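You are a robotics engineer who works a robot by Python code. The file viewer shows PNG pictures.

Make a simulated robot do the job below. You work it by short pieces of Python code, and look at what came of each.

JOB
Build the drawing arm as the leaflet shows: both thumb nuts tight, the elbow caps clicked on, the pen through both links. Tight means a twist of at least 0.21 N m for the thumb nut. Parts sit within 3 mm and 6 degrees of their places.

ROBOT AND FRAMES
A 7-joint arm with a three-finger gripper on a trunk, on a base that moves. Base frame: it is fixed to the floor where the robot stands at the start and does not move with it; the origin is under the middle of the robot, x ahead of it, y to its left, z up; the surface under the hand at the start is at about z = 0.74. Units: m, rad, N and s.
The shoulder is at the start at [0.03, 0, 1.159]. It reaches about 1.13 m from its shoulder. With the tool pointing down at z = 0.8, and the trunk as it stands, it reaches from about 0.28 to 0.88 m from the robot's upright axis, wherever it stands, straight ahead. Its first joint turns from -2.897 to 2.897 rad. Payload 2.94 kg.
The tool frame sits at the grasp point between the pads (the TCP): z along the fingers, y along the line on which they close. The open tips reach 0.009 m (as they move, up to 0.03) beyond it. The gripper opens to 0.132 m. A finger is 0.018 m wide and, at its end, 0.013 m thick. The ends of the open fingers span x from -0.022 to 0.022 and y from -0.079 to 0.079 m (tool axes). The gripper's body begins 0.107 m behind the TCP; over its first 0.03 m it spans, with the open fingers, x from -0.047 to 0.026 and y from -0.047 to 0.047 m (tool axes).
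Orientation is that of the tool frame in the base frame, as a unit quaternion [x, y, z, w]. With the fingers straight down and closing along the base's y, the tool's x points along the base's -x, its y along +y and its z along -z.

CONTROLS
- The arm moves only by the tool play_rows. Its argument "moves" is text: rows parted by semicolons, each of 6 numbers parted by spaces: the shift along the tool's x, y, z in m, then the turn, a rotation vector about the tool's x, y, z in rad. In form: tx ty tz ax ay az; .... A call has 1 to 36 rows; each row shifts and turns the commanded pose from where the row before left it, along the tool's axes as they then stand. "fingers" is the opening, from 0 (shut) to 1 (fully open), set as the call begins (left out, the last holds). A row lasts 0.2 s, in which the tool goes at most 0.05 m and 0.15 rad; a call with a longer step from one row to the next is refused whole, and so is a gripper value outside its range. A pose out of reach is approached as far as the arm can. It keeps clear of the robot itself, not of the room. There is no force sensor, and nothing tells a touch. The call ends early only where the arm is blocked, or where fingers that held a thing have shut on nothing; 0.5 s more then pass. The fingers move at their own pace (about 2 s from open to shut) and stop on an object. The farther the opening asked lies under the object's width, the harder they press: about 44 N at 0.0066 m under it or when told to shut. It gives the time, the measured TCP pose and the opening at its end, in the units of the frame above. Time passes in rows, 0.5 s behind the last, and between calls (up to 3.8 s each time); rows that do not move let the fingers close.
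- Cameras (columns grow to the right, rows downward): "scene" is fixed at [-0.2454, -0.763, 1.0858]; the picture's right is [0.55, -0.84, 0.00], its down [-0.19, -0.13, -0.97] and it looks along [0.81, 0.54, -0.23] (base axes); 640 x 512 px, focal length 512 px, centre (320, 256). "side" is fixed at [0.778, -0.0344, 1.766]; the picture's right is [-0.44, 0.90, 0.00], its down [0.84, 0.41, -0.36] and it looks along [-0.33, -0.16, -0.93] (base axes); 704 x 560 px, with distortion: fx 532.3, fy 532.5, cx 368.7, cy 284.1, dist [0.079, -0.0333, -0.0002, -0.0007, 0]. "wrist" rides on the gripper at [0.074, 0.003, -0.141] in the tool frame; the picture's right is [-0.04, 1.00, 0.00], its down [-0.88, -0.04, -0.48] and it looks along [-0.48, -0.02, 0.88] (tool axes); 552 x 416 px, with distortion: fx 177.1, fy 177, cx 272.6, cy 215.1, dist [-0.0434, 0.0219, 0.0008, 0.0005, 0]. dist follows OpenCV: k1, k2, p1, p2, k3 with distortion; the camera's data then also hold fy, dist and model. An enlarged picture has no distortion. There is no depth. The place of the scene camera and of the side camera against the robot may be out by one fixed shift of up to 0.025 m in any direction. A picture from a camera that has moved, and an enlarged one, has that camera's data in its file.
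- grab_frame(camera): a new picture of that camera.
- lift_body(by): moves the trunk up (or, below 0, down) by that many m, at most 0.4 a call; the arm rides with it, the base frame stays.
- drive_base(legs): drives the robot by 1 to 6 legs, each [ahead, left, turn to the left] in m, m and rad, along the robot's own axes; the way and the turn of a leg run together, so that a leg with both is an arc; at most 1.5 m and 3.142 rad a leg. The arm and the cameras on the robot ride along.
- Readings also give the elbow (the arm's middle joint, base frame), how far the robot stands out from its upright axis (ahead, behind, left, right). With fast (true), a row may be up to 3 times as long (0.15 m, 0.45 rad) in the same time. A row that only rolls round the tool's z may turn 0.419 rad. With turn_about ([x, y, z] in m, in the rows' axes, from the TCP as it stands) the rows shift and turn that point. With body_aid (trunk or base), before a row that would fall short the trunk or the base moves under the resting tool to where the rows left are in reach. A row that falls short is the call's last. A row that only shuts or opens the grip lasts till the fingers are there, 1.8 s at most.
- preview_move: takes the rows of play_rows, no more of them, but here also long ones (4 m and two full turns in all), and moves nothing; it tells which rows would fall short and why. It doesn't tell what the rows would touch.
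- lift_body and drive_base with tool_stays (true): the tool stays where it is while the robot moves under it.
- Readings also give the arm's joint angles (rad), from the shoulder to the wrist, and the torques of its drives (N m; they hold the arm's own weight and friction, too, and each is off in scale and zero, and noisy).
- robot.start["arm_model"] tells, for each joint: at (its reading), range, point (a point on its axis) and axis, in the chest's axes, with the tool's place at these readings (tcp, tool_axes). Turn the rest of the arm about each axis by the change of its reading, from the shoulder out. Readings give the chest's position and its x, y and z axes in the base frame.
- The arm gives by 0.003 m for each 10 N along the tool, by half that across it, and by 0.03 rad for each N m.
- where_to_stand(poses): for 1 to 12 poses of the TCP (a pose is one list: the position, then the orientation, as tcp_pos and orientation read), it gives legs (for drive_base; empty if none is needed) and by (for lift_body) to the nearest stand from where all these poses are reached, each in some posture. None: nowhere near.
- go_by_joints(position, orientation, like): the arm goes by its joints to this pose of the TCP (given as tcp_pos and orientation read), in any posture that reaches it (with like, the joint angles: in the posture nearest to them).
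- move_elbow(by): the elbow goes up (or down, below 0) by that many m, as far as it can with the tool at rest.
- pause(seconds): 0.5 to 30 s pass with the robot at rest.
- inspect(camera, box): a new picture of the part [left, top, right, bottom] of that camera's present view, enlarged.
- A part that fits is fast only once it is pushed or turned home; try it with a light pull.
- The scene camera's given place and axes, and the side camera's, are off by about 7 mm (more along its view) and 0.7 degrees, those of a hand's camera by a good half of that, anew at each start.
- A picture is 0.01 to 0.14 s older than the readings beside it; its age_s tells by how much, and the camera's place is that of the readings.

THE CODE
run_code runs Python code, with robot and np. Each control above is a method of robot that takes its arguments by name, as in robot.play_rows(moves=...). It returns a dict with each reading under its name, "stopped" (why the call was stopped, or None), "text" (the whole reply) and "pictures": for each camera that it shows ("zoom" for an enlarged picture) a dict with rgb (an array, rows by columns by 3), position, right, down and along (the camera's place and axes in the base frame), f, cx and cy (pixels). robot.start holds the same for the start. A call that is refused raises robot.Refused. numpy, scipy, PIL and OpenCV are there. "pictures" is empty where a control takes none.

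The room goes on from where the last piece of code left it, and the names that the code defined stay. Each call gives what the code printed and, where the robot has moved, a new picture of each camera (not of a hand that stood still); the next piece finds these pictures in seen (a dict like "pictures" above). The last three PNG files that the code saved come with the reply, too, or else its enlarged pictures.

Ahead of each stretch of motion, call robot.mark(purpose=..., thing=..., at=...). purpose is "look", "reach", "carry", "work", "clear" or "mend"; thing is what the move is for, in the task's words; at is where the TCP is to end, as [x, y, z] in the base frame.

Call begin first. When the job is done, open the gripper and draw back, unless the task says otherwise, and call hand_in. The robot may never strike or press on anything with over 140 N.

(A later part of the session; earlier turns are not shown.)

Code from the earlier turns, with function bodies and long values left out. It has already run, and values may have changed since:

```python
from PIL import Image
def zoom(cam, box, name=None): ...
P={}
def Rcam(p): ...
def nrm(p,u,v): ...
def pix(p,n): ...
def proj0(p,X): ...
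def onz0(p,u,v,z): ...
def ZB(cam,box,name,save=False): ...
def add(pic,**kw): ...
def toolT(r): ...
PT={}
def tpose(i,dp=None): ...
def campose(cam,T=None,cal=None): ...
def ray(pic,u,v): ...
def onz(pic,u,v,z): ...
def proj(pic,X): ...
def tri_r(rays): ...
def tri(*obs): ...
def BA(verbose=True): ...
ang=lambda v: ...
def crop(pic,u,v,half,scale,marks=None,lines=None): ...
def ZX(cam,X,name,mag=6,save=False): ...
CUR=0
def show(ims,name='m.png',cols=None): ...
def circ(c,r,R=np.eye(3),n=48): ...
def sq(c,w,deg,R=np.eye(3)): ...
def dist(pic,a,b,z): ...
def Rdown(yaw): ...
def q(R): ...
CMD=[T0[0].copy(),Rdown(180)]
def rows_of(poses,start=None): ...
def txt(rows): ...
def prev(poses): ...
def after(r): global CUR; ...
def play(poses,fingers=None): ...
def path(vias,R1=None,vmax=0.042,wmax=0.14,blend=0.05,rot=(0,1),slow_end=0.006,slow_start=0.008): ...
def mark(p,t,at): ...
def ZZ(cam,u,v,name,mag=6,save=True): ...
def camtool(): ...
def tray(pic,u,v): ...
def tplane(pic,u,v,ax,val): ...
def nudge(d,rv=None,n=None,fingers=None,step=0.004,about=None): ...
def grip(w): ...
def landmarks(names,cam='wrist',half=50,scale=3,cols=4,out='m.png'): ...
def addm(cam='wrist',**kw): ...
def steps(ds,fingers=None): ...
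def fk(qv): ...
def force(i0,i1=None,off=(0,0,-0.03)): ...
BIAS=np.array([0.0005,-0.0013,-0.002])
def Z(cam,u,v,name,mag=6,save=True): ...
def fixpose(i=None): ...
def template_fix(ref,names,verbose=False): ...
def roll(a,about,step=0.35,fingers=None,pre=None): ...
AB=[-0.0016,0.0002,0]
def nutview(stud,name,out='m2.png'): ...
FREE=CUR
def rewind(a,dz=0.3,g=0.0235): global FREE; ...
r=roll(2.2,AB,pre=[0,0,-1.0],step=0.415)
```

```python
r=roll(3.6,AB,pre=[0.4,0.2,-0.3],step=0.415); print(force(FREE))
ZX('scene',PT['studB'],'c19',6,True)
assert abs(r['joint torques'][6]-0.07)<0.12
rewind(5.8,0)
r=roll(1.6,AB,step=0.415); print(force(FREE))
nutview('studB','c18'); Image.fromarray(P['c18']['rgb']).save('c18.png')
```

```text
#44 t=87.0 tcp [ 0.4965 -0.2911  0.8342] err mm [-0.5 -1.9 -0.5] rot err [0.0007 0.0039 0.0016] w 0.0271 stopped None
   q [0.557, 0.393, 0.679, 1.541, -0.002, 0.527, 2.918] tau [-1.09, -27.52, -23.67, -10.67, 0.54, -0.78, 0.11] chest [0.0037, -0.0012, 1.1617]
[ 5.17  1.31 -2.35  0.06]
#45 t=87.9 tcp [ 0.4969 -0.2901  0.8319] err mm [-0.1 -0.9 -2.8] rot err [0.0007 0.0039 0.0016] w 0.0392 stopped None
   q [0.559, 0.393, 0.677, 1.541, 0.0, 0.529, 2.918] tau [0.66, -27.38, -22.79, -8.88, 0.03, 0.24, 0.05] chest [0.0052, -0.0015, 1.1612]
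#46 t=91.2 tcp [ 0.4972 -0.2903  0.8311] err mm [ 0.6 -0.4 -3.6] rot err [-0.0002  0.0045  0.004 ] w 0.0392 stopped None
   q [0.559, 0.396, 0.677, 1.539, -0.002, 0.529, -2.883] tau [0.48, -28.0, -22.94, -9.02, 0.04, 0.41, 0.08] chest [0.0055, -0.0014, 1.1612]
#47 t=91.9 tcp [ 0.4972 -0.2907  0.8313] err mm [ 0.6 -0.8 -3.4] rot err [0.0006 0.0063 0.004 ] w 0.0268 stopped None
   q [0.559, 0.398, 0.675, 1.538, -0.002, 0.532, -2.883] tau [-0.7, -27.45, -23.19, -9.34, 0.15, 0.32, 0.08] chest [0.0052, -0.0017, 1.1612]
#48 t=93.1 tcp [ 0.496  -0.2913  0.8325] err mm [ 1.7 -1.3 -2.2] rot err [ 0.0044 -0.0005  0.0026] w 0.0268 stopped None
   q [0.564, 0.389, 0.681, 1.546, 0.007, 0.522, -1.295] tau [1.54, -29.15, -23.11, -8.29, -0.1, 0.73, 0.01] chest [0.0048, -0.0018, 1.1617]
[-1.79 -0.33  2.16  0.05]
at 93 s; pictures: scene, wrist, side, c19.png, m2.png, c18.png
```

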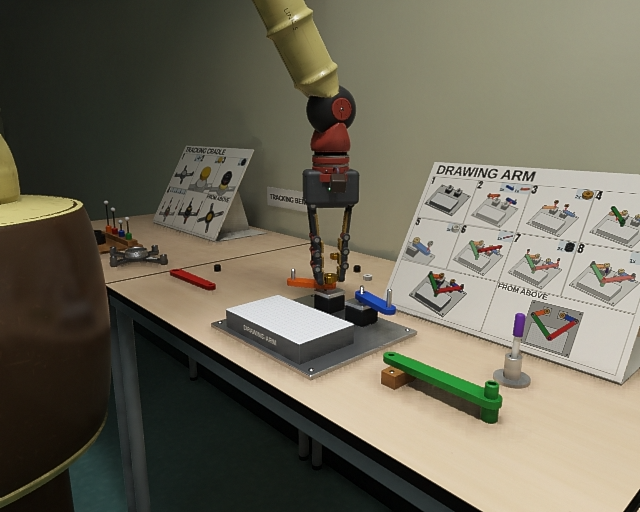

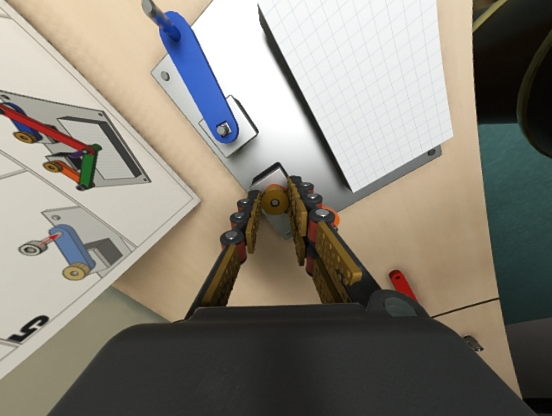

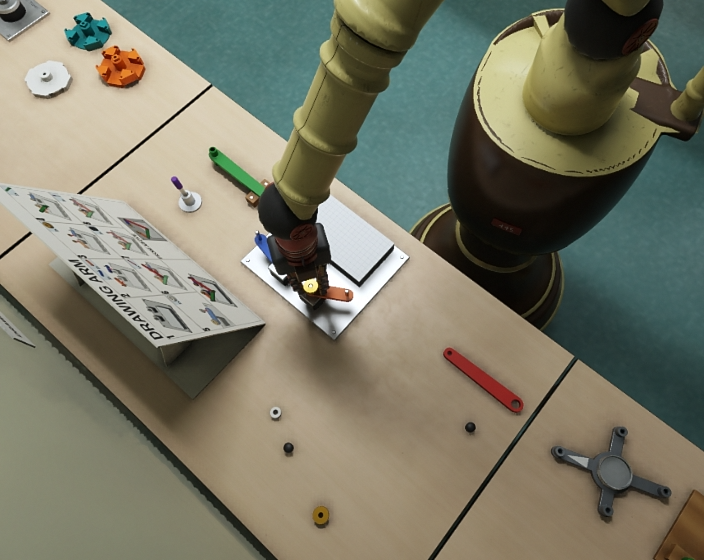

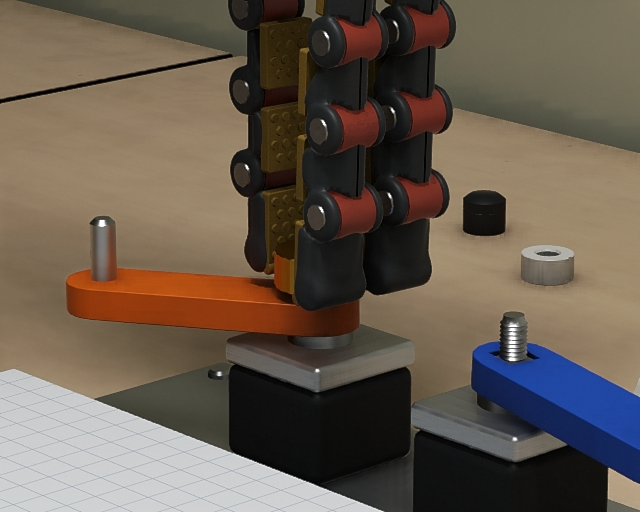

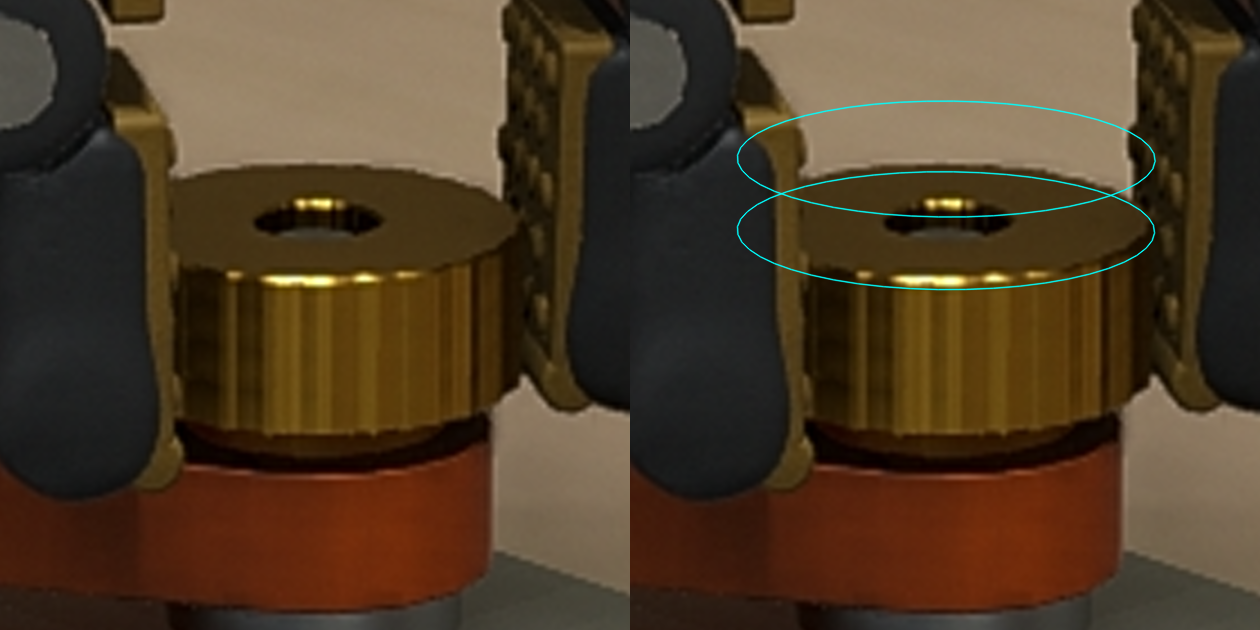

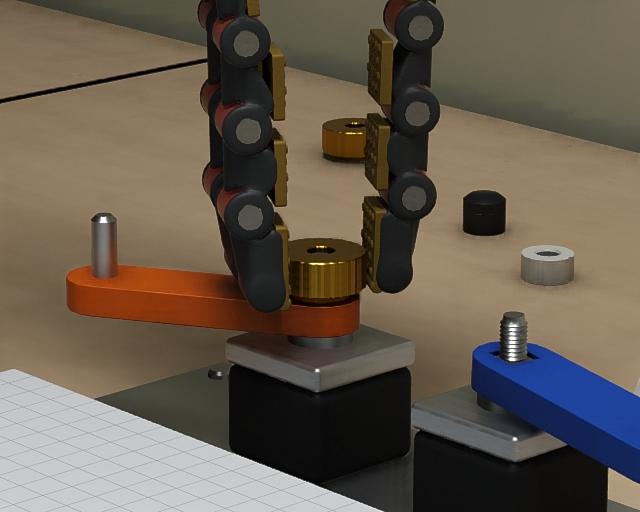

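```python
for k in range(8):
    r=roll(0.3,AB,step=0.15)
    if r['joint torques'][6]-0.07>0.12 or r['joint torques'][6]-0.07<-0.15: break
print(force(FREE))
nutview('studB','c18'); Image.fromarray(P['c18']['rgb']).save('c18.png'); ZX('wrist',PT['studB'],'w18',6,True);
```

```text
#49 t=94.5 tcp [ 0.4958 -0.2909  0.8325] err mm [ 1.8 -1.2 -2.2] rot err [ 0.0004 -0.002   0.0041] w 0.0268 stopped None
   q [0.562, 0.389, 0.681, 1.548, 0.009, 0.522, -0.995] tau [-0.27, -31.47, -25.81, -9.91, 0.05, 0.52, 0.12] chest [0.0044, -0.0021, 1.1617]
#50 t=95.3 tcp [ 0.4952 -0.2906  0.8314] err mm [ 1.4 -1.4 -3.3] rot err [-0.0039 -0.0022  0.0108] w 0.0273 stopped None
   q [0.56, 0.382, 0.684, 1.555, -0.002, 0.51, -0.689] tau [0.81, -29.27, -24.36, -8.66, 0.26, 1.46, 0.22] chest [0.0051, -0.0021, 1.1617]
[-2.72  1.94  6.03 -0.16]
at 95 s; pictures: scene, wrist, side, m2.png, c18.png, w18.png
```

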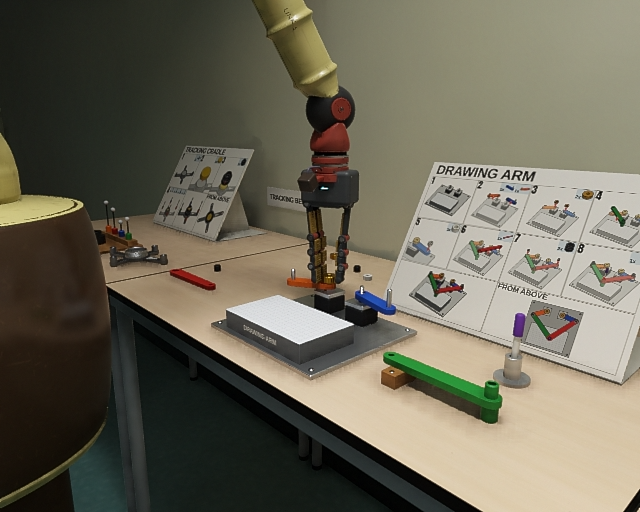

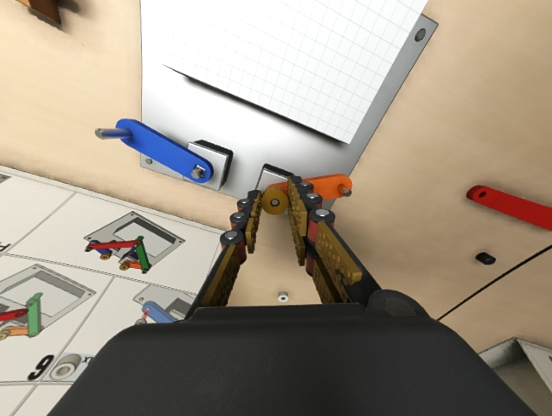

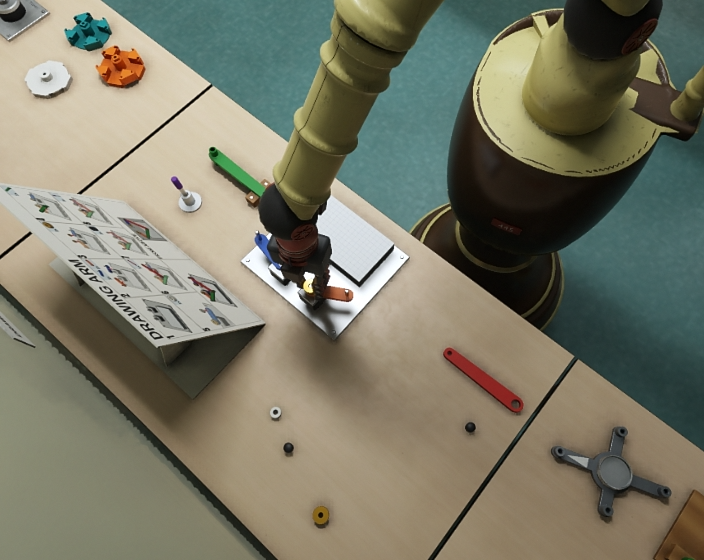

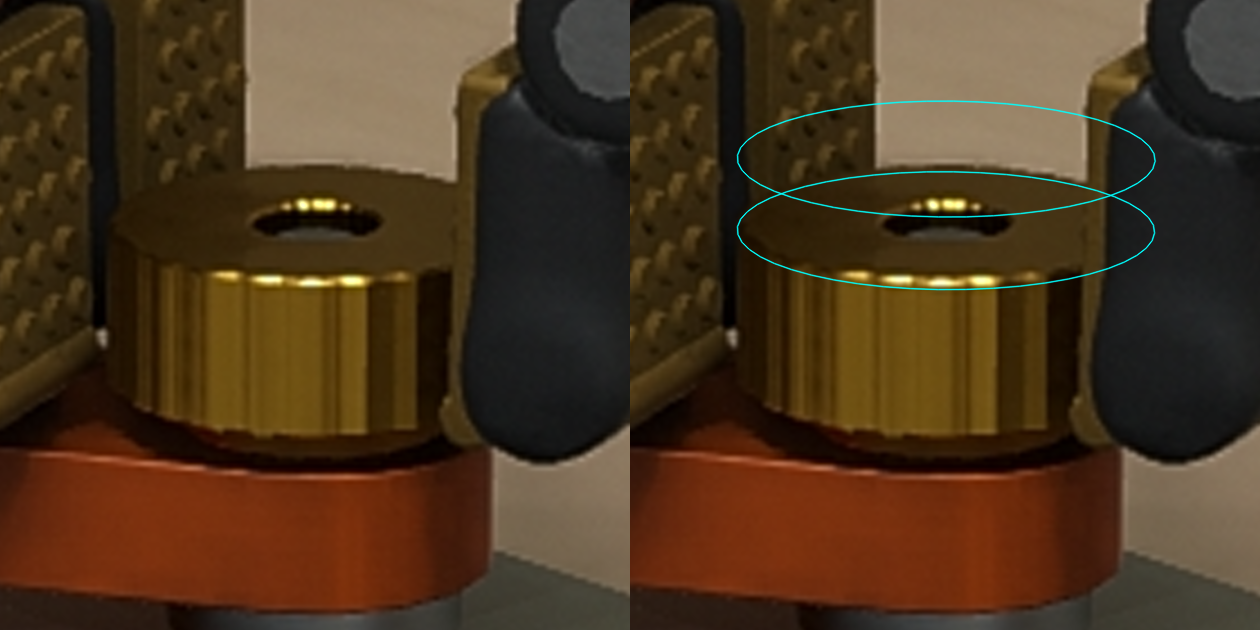

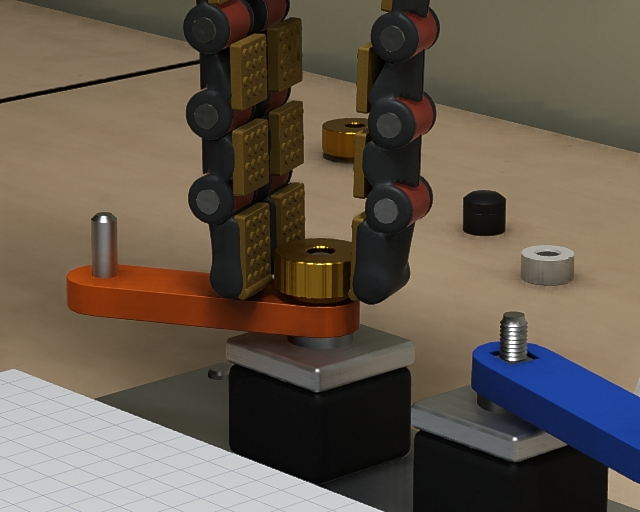

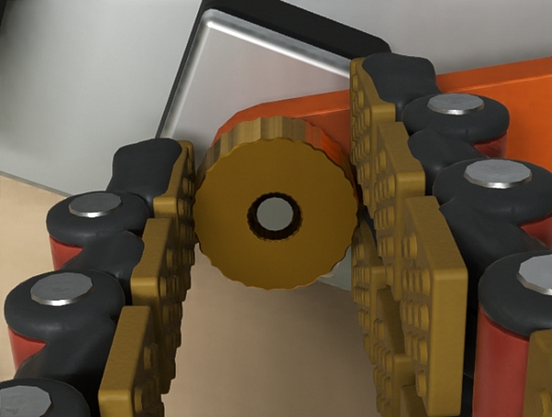

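```python
for k in range(6):
    r=roll(0.12,AB,step=0.06,fingers=0.0)
    if r['joint torques'][6]-0.07>0.36: break
print(force(FREE))
g=robot.grab_frame(camera='wrist'); print(g.keys())
nutview('studB','c18'); Image.fromarray(P['c18']['rgb']).save('c18.png'); ZX('wrist',PT['studB'],'w18',6,True);
```

```text
#51 t=96.3 tcp [ 0.4954 -0.2904  0.8316] err mm [ 1.6 -1.4 -3.1] rot err [ 0.     -0.004   0.0107] w 0.0273 stopped None
   q [0.562, 0.384, 0.682, 1.553, 0.003, 0.515, -0.576] tau [1.43, -29.69, -23.35, -8.08, 0.2, 0.97, 0.42] chest [0.0051, -0.0021, 1.1618]
#52 t=97.3 tcp [ 0.4954 -0.2904  0.8316] err mm [ 1.6 -1.6 -3.1] rot err [-0.0001 -0.002   0.0147] w 0.0273 stopped None
   q [0.56, 0.382, 0.684, 1.555, 0.003, 0.511, -0.463] tau [1.6, -30.44, -23.55, -7.81, 0.32, 1.35, 0.5] chest [0.0069, -0.0023, 1.1608]
[-3.44  1.08  5.83 -0.43]
dict_keys(['stopped', 'text', 'taken', 'pictures'])
at 97 s; pictures: scene, wrist, side, m2.png, c18.png, w18.png
```

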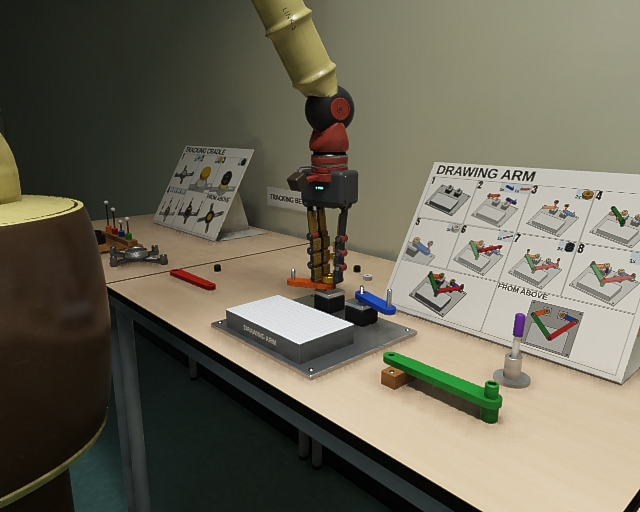

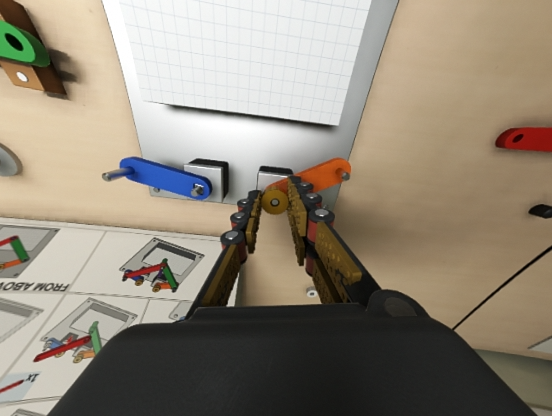

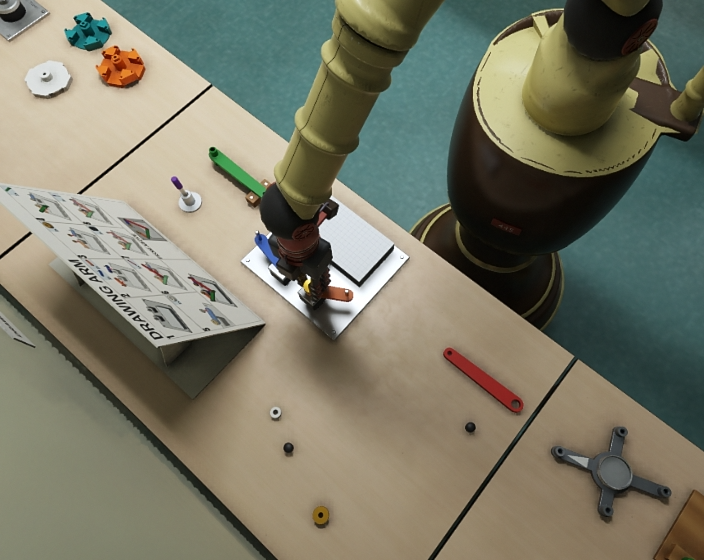

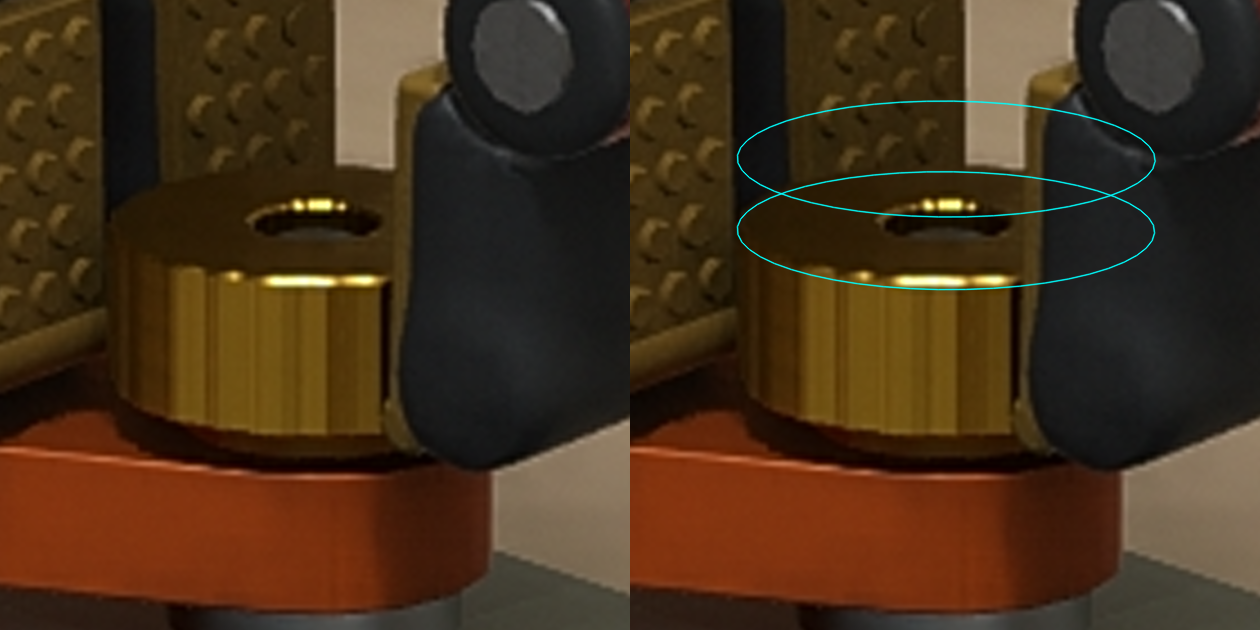

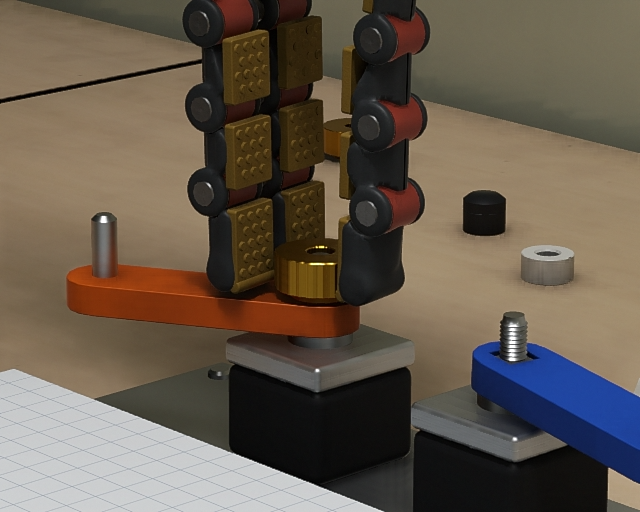

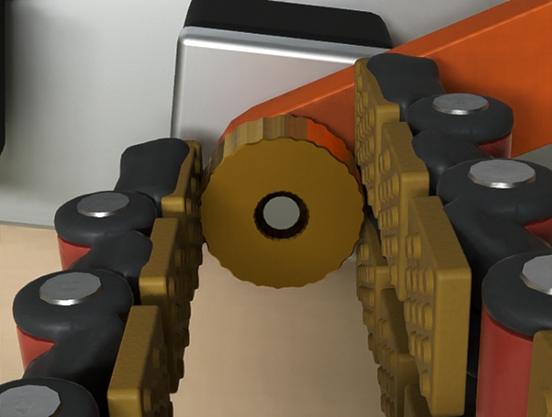

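```python
mark('clear','thumb nut',CMD[0]+[0,0,0.05])
grip(0.046)
goal=np.r_[PT['nut2'][:2],0.795]-BIAS
mark('reach','thumb nut',np.r_[PT['nut2'][:2],0.773])
ps=path([CMD[0]+[0,0,0.055],np.r_[goal[:2],0.85],goal],Rdown(225),blend=0.045,rot=(0.1,0.9),slow_start=0.006,wmax=0.145); print(len(ps))
prev(ps)
r=play(ps)
landmarks(['nut2','spacer','cap2','sc4'])
ZX('scene',PT['nut2'],'c20',6,True)
ZX('scene',(PT['studB']+PT['studA'])/2,'c21',4.5,True);
```

```text
#53 t=98.9 tcp [ 0.4941 -0.2898  0.8317] err mm [ 0.3 -1.  -3. ] rot err [-0.0001 -0.002   0.0086] w 0.0463 stopped None
   q [0.564, 0.384, 0.682, 1.553, 0.005, 0.515, -0.456] tau [0.88, -27.9, -22.59, -8.41, 0.09, 0.3, 0.03] chest [0.0057, -0.001, 1.1621]
15
every row is in reach
#54 t=102.9 tcp [ 0.8375 -0.0909  0.7956] err mm [-0.9  1.2 -1.4] rot err [0.0003 0.0045 0.0005] w 0.0463 stopped None
   q [0.113, 1.154, 0.26, 0.696, 0.0, 1.03, -0.899] tau [0.63, -42.92, -27.56, -12.79, 0.1, 0.32, 0.03] chest [0.0081, -0.0008, 1.1618]
at 103 s; pictures: scene, wrist, side, m.png, c20.png, c21.png
```

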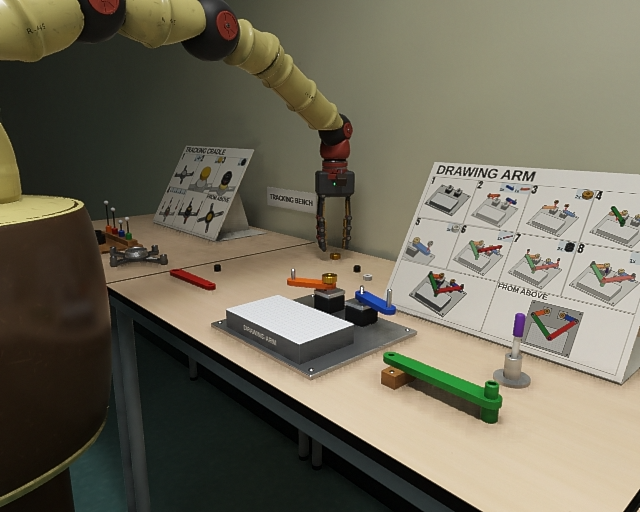

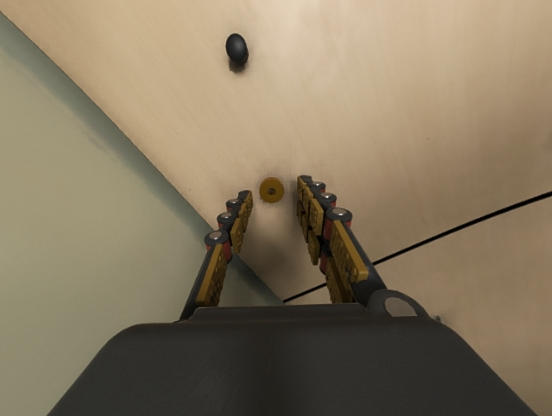

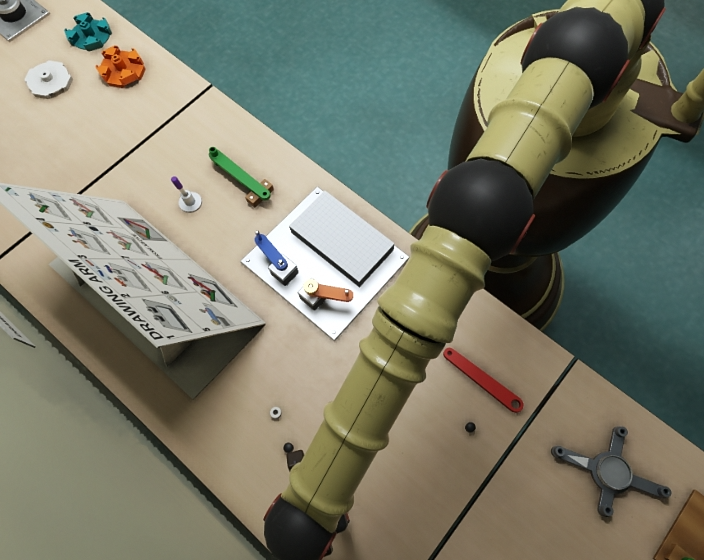

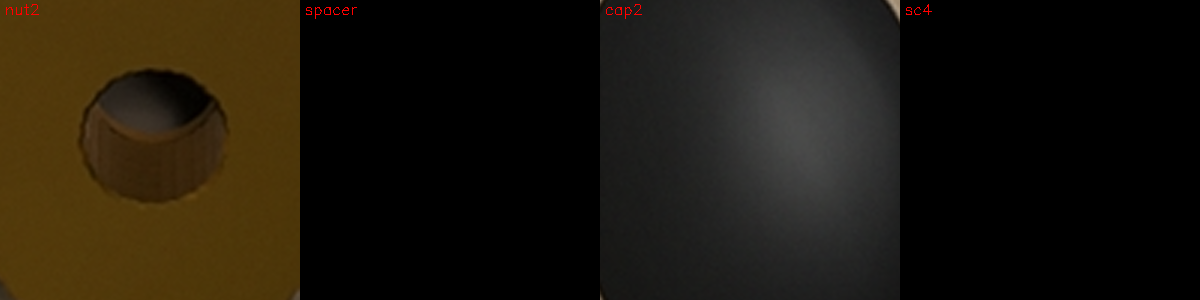

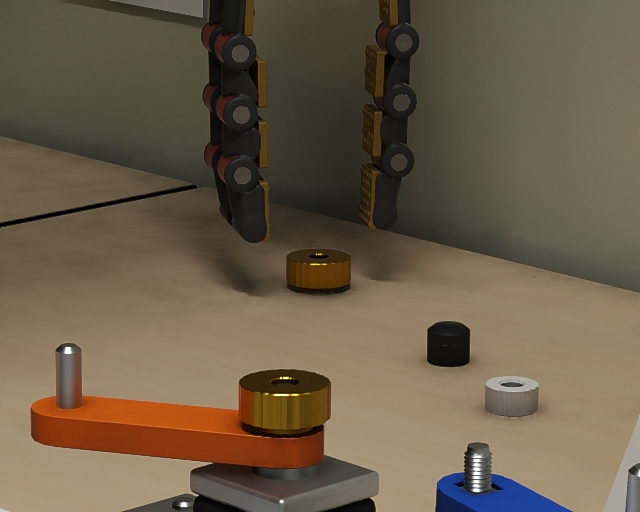

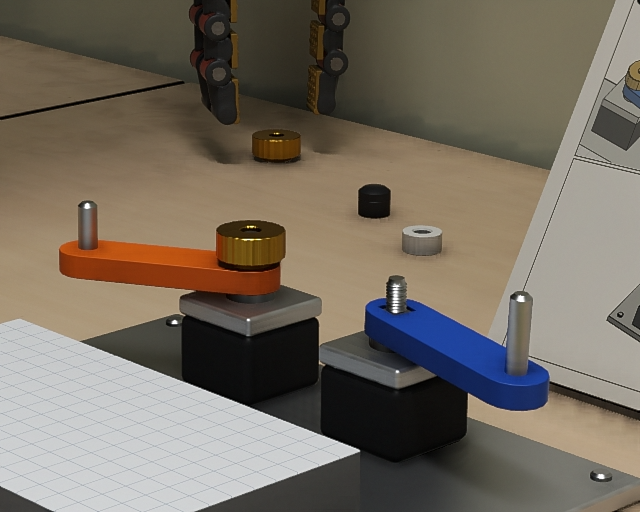

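```python
addm(nut2=(154,136)); add('c20',T_s3_45=(398.5,161,1.5),T_a3_45=(243,176,1.5),T_s2_45=(401.5,102,1.5),T_a2_45=(241.5,114.5,1.5))
t,R=fixpose()
d=np.r_[PT['nut2'][:2],0.7735]-t-R@np.array([0,0.0005,0.02])*[1,1,0]; print(d); assert np.abs(d[:2]).max()<0.004
nudge(d,step=0.008)
r=grip(0)
ZX('scene',PT['nut2'],'c22',6,True);ZX('wrist',PT['nut2'],'w22',6,True);
```

```text
pose fix [ 0.0007  0.0003  0.0005  0.0001 -0.0002  0.    ] res [ 0.2  0.2 -0.5  0.6 -0.2 -0.3 -0.5 -0.   0.4 -0.1]
[ 0.0012 -0.0032 -0.0226]
#55 t=104.1 tcp [ 0.839  -0.0956  0.7724] err mm [-0.6 -0.3 -2. ] rot err [0.0003 0.0045 0.0005] w 0.0463 stopped None
   q [0.119, 1.199, 0.255, 0.67, 0.0, 1.016, -0.904] tau [0.43, -42.8, -27.39, -12.64, -0.03, 0.3, 0.1] chest [0.0081, -0.0009, 1.1619]
#56 t=105.9 tcp [ 0.8399 -0.094   0.7738] err mm [ 0.3  1.3 -0.6] rot err [0.0018 0.0008 0.0005] w 0.0274 stopped None
   q [0.119, 1.196, 0.257, 0.672, 0.005, 1.012, -0.906] tau [0.2, -42.75, -28.14, -13.09, -0.03, 0.41, 0.08] chest [0.0082, -0.0009, 1.1619]
at 106 s; pictures: scene, wrist, side, c22.png, w22.png
```

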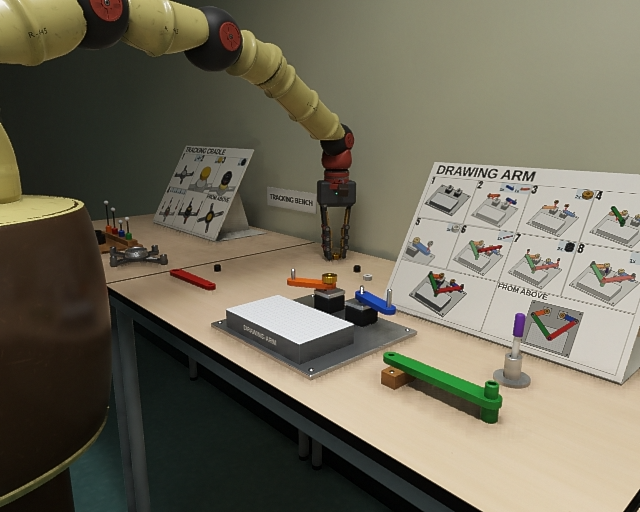

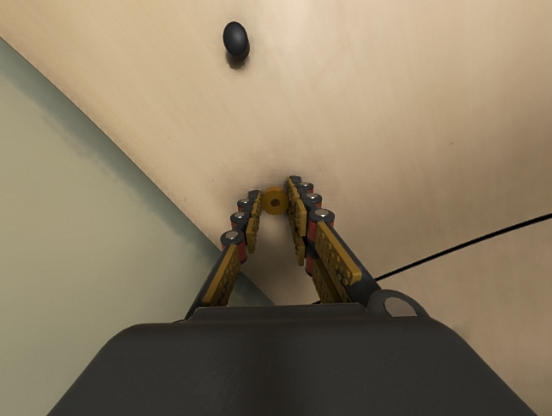

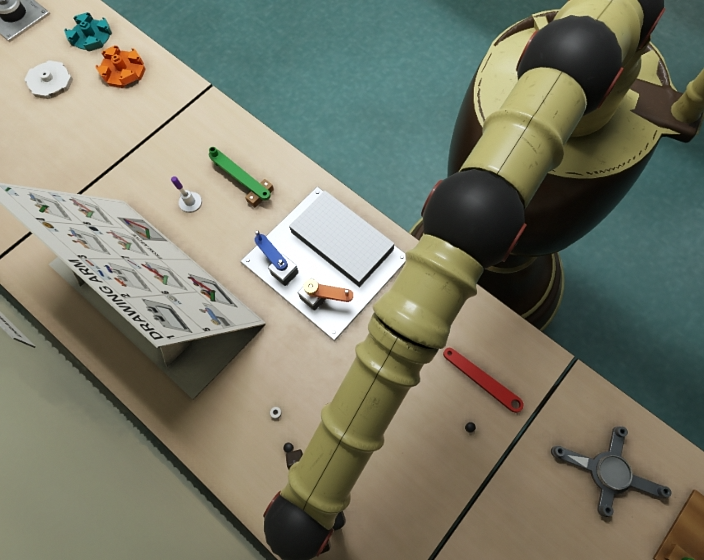

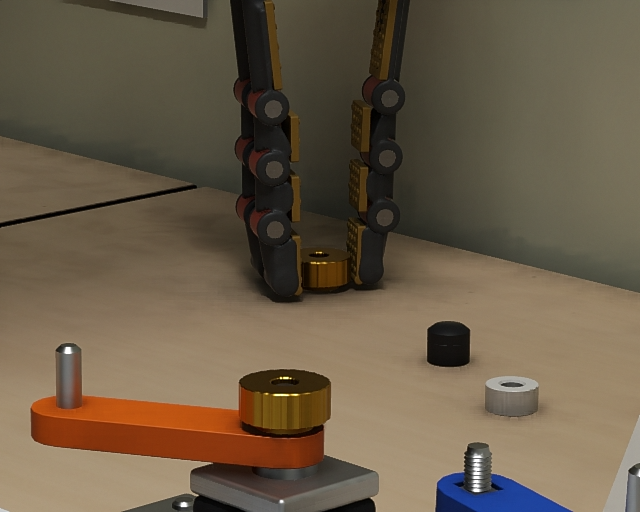

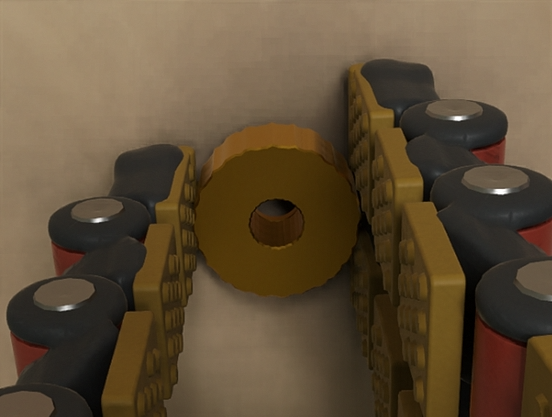

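```python
add('c22',T_s3_27=(384.5,216.5),T_a3_27=(275.5,230)); t,R=fixpose()
PT['T_n2']=tri_r([tray('w22',276.5,222.5),tray('c22',319,254.5)]); print(PT['T_n2'])
add('w22',T_n2=(276.5,222.5));add('c22',T_n2=(319,254.5))
assert abs(PT['T_n2'][2]-0.02)<0.003
Rg=Rdown(307)
goal=PT['studA']+[0,0,0.014+0.003]-Rg@PT['T_n2']-BIAS
ps=path([CMD[0]+[0,0,0.10],goal+[0,0,0.04],goal],Rg,blend=0.045,rot=(0.1,0.9),slow_start=0.004,slow_end=0.003,wmax=0.145); print(len(ps))
prev(ps)
mark('carry','thumb nut',goal-[0,0,0.011])
r=play(ps); HOV=CUR
landmarks(['sc1','sc3','sc4','spacer','ghole','bs2','tube','T_n2'])
ZX('scene',PT['studA'],'c23',6,True);
```

```text
pose fix [-0.0001 -0.0004 -0.0014 -0.0002 -0.0004  0.0003] res [ 0.8  0.6 -0.9 -1.2]
[-0.0014  0.0009  0.0185]
18
every row is in reach
#57 t=110.5 tcp [ 0.4751 -0.3668  0.8475] err mm [-1.5  0.1 -1.6] rot err [-0.      0.0045  0.0004] w 0.0274 stopped None
   q [0.689, 0.426, 0.639, 1.485, -0.002, 0.592, -2.904] tau [0.18, -29.83, -23.6, -9.43, -0.02, 0.27, 0.04] chest [0.0046, -0.0027, 1.1616]
at 110 s; pictures: scene, wrist, side, m.png, c23.png
```

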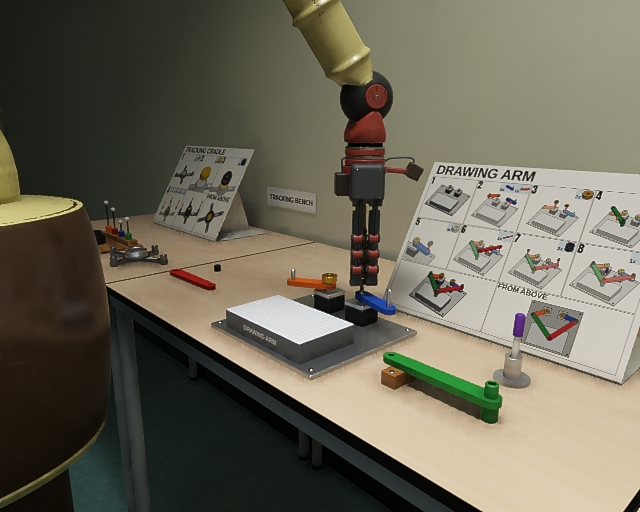

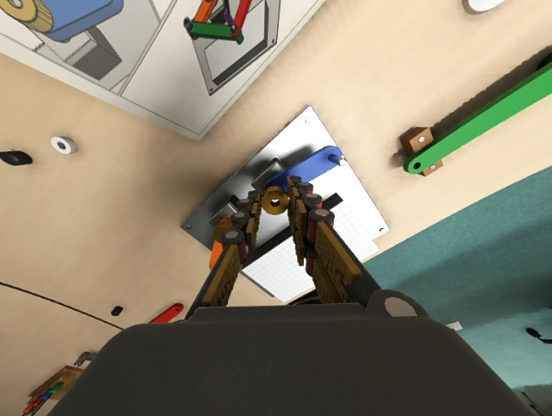

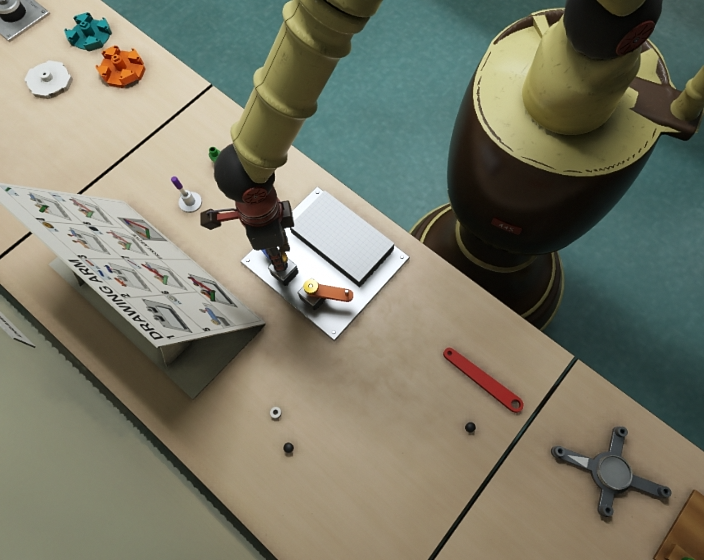

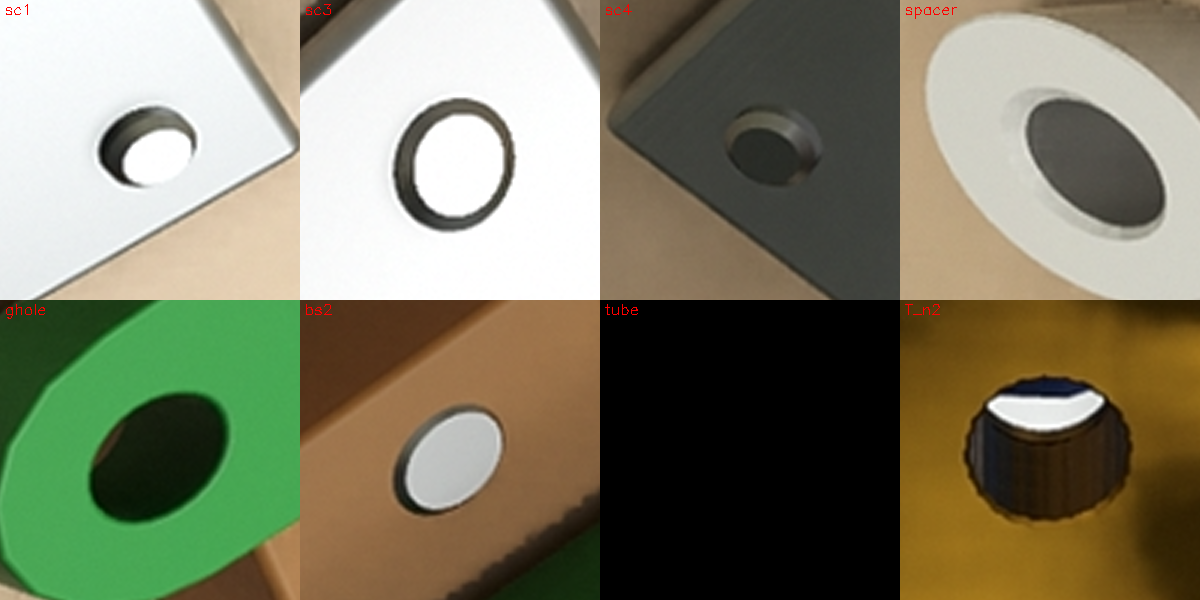

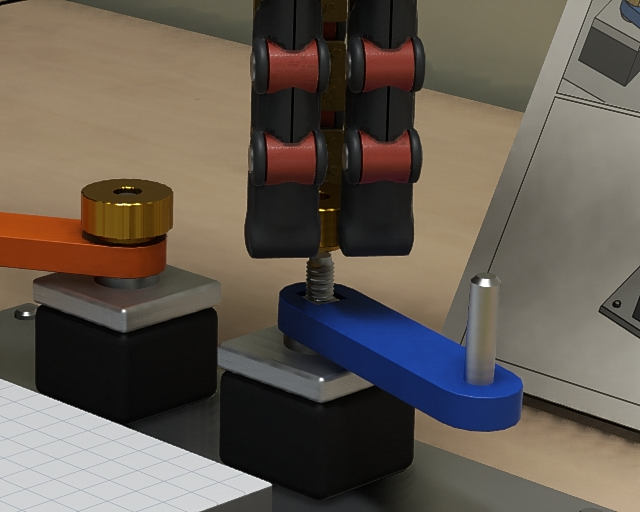

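```python
addm(sc1=(158,157),sc3=(459,165),sc4=(765,157),spacer=(1083,163,1.5),ghole=(160,457),bs2=(454,460),T_n2=(1048,449))
t,R=fixpose()
off=(PT['studA']-t-R@(PT['T_n2']+[0,0,0.014]))*1e3; print('off',off); assert np.abs(off[:2]).max()<3 and -5<off[2]<-1
r=steps([[off[0]-0.7,off[1]+0.6,-0.5],[0,0,-2],[0,0,-2],[0,0,-1.5]])
print(force(HOV)); LM=['sc1','sc3','sc4','ghole','bs2']
t,R=template_fix(HOV,LM)
print('off',(PT['studA']-t-R@(PT['T_n2']+[0,0,0.014]))*1e3,'tilt',R[:,2])
ZX('scene',PT['studA'],'c23',6,True);ZX('wrist',PT['studA'],'w18',6,True);
```

```text
pose fix [ 0.001  -0.0002  0.0003 -0.     -0.0016 -0.0008] res [ 0.2  0.1  0.3 -0.2 -0.1 -0.6 -0.4  0.5 -0.7  0.3  0.3 -0.1]
off [ 1.0522 -1.2156 -3.7959]
#58 t=111.7 tcp [ 0.4769 -0.3683  0.8407] err mm [-0.1 -0.8 -2.4] rot err [-0.      0.0045  0.0004] w 0.0274 stopped None
   q [0.689, 0.44, 0.639, 1.473, -0.003, 0.588, -2.902] tau [-0.23, -29.1, -23.6, -9.91, 0.12, 0.3, 0.09] chest [0.0044, -0.0028, 1.1616]
[ 0.57  0.41 -0.42 -0.05]
pose fix [ 0.0009  0.0001  0.0012 -0.0001 -0.0001 -0.001 ] res [ 0.2  0.1  0.1 -0.  -0.5 -0.1 -0.5  0.3  0.4 -0.2]
off [-0.5146  0.0292  2.1461] tilt [-0.0044 -0.0001 -1.    ]
at 112 s; pictures: scene, wrist, side, c23.png, w18.png
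```

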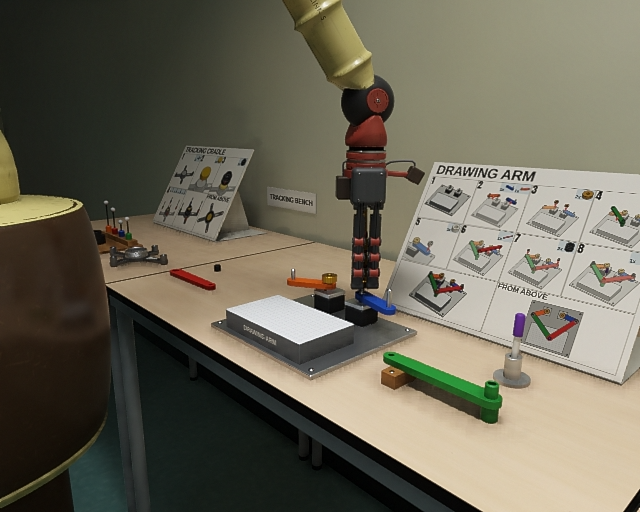

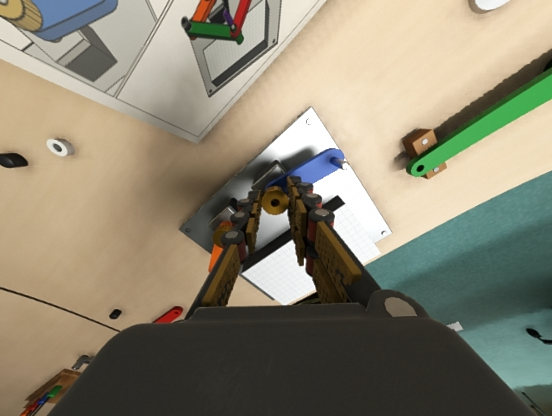

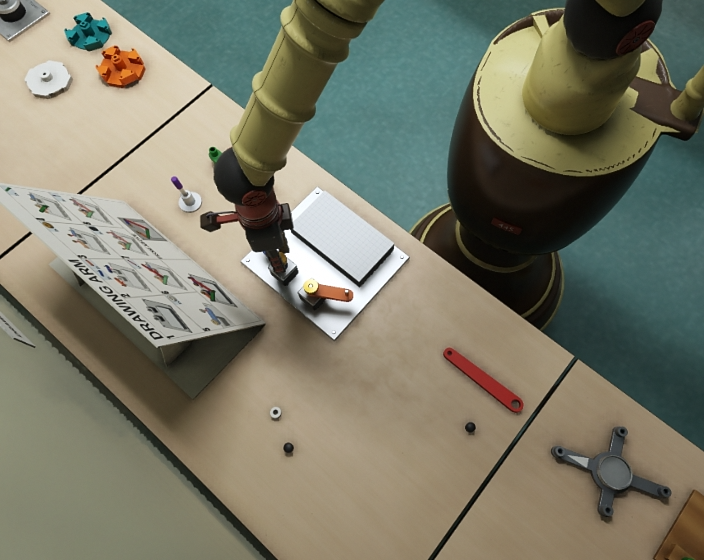

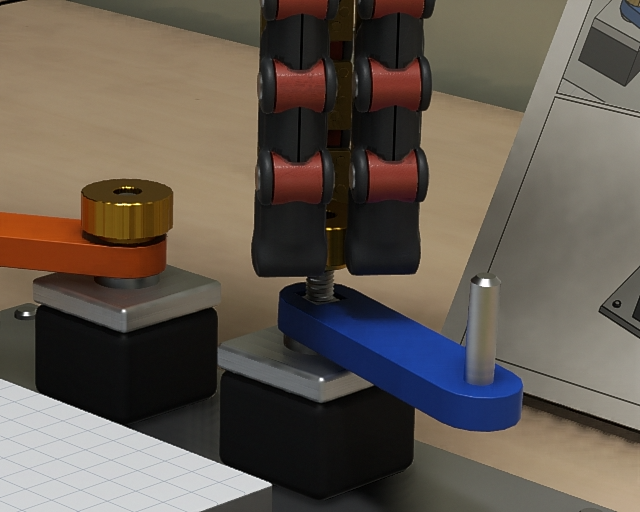

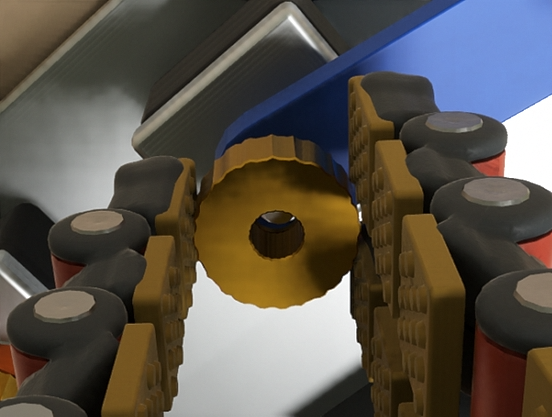

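```python
r=steps([[-0.5,0,-2],[0,0,-2.5],[0,0,-2],[0,0,-1.6]])
f=force(HOV); print(f)
t,R=template_fix(HOV,LM)
off=(PT['studA']-t-R@(PT['T_n2']+[0,0,0.014]))*1e3; print('off',off)
assert off[2]>6.3 and f[2]<-2
mark('work','thumb nut',CMD[0]-[0,0,0.002])
AB=[-0.0012,0.0003,0]
r=roll(5.8,AB,pre=[-f[0]*0.1,-f[1]*0.1,0],step=0.415); print(force(HOV))
nutview('studA','c18')
```

```text
#59 t=112.6 tcp [ 0.477  -0.3694  0.8368] err mm [ 0.5 -1.9  1.8] rot err [-0.      0.0045  0.0004] w 0.0274 stopped None
   q [0.691, 0.449, 0.642, 1.468, -0.002, 0.581, -2.904] tau [-0.08, -25.52, -21.51, -8.99, -0.05, -0.26, 0.13] chest [0.0047, -0.002, 1.1612]
[ 1.51 -1.38 -7.5  -0.07]
pose fix [ 0.0003  0.0008 -0.0002  0.0001 -0.     -0.0008] res [ 0.1  0.   0.   0.1 -0.1 -0.2 -0.3  0.4  0.2 -0.3]
off [-0.0087  0.4163  7.4571]
#60 t=116.1 tcp [ 0.4764 -0.3681  0.8358] err mm [-0.2 -1.3  0.8] rot err [0.0028 0.0035 0.0086] w 0.0274 stopped None
   q [0.691, 0.452, 0.642, 1.468, 0.005, 0.581, 2.882] tau [-0.08, -26.46, -21.76, -9.28, 0.13, -0.36, 0.1] chest [0.0044, -0.0016, 1.1611]
[ 2.12 -0.98 -6.68 -0.06]
at 116 s; pictures: scene, wrist, side, m2.png
```

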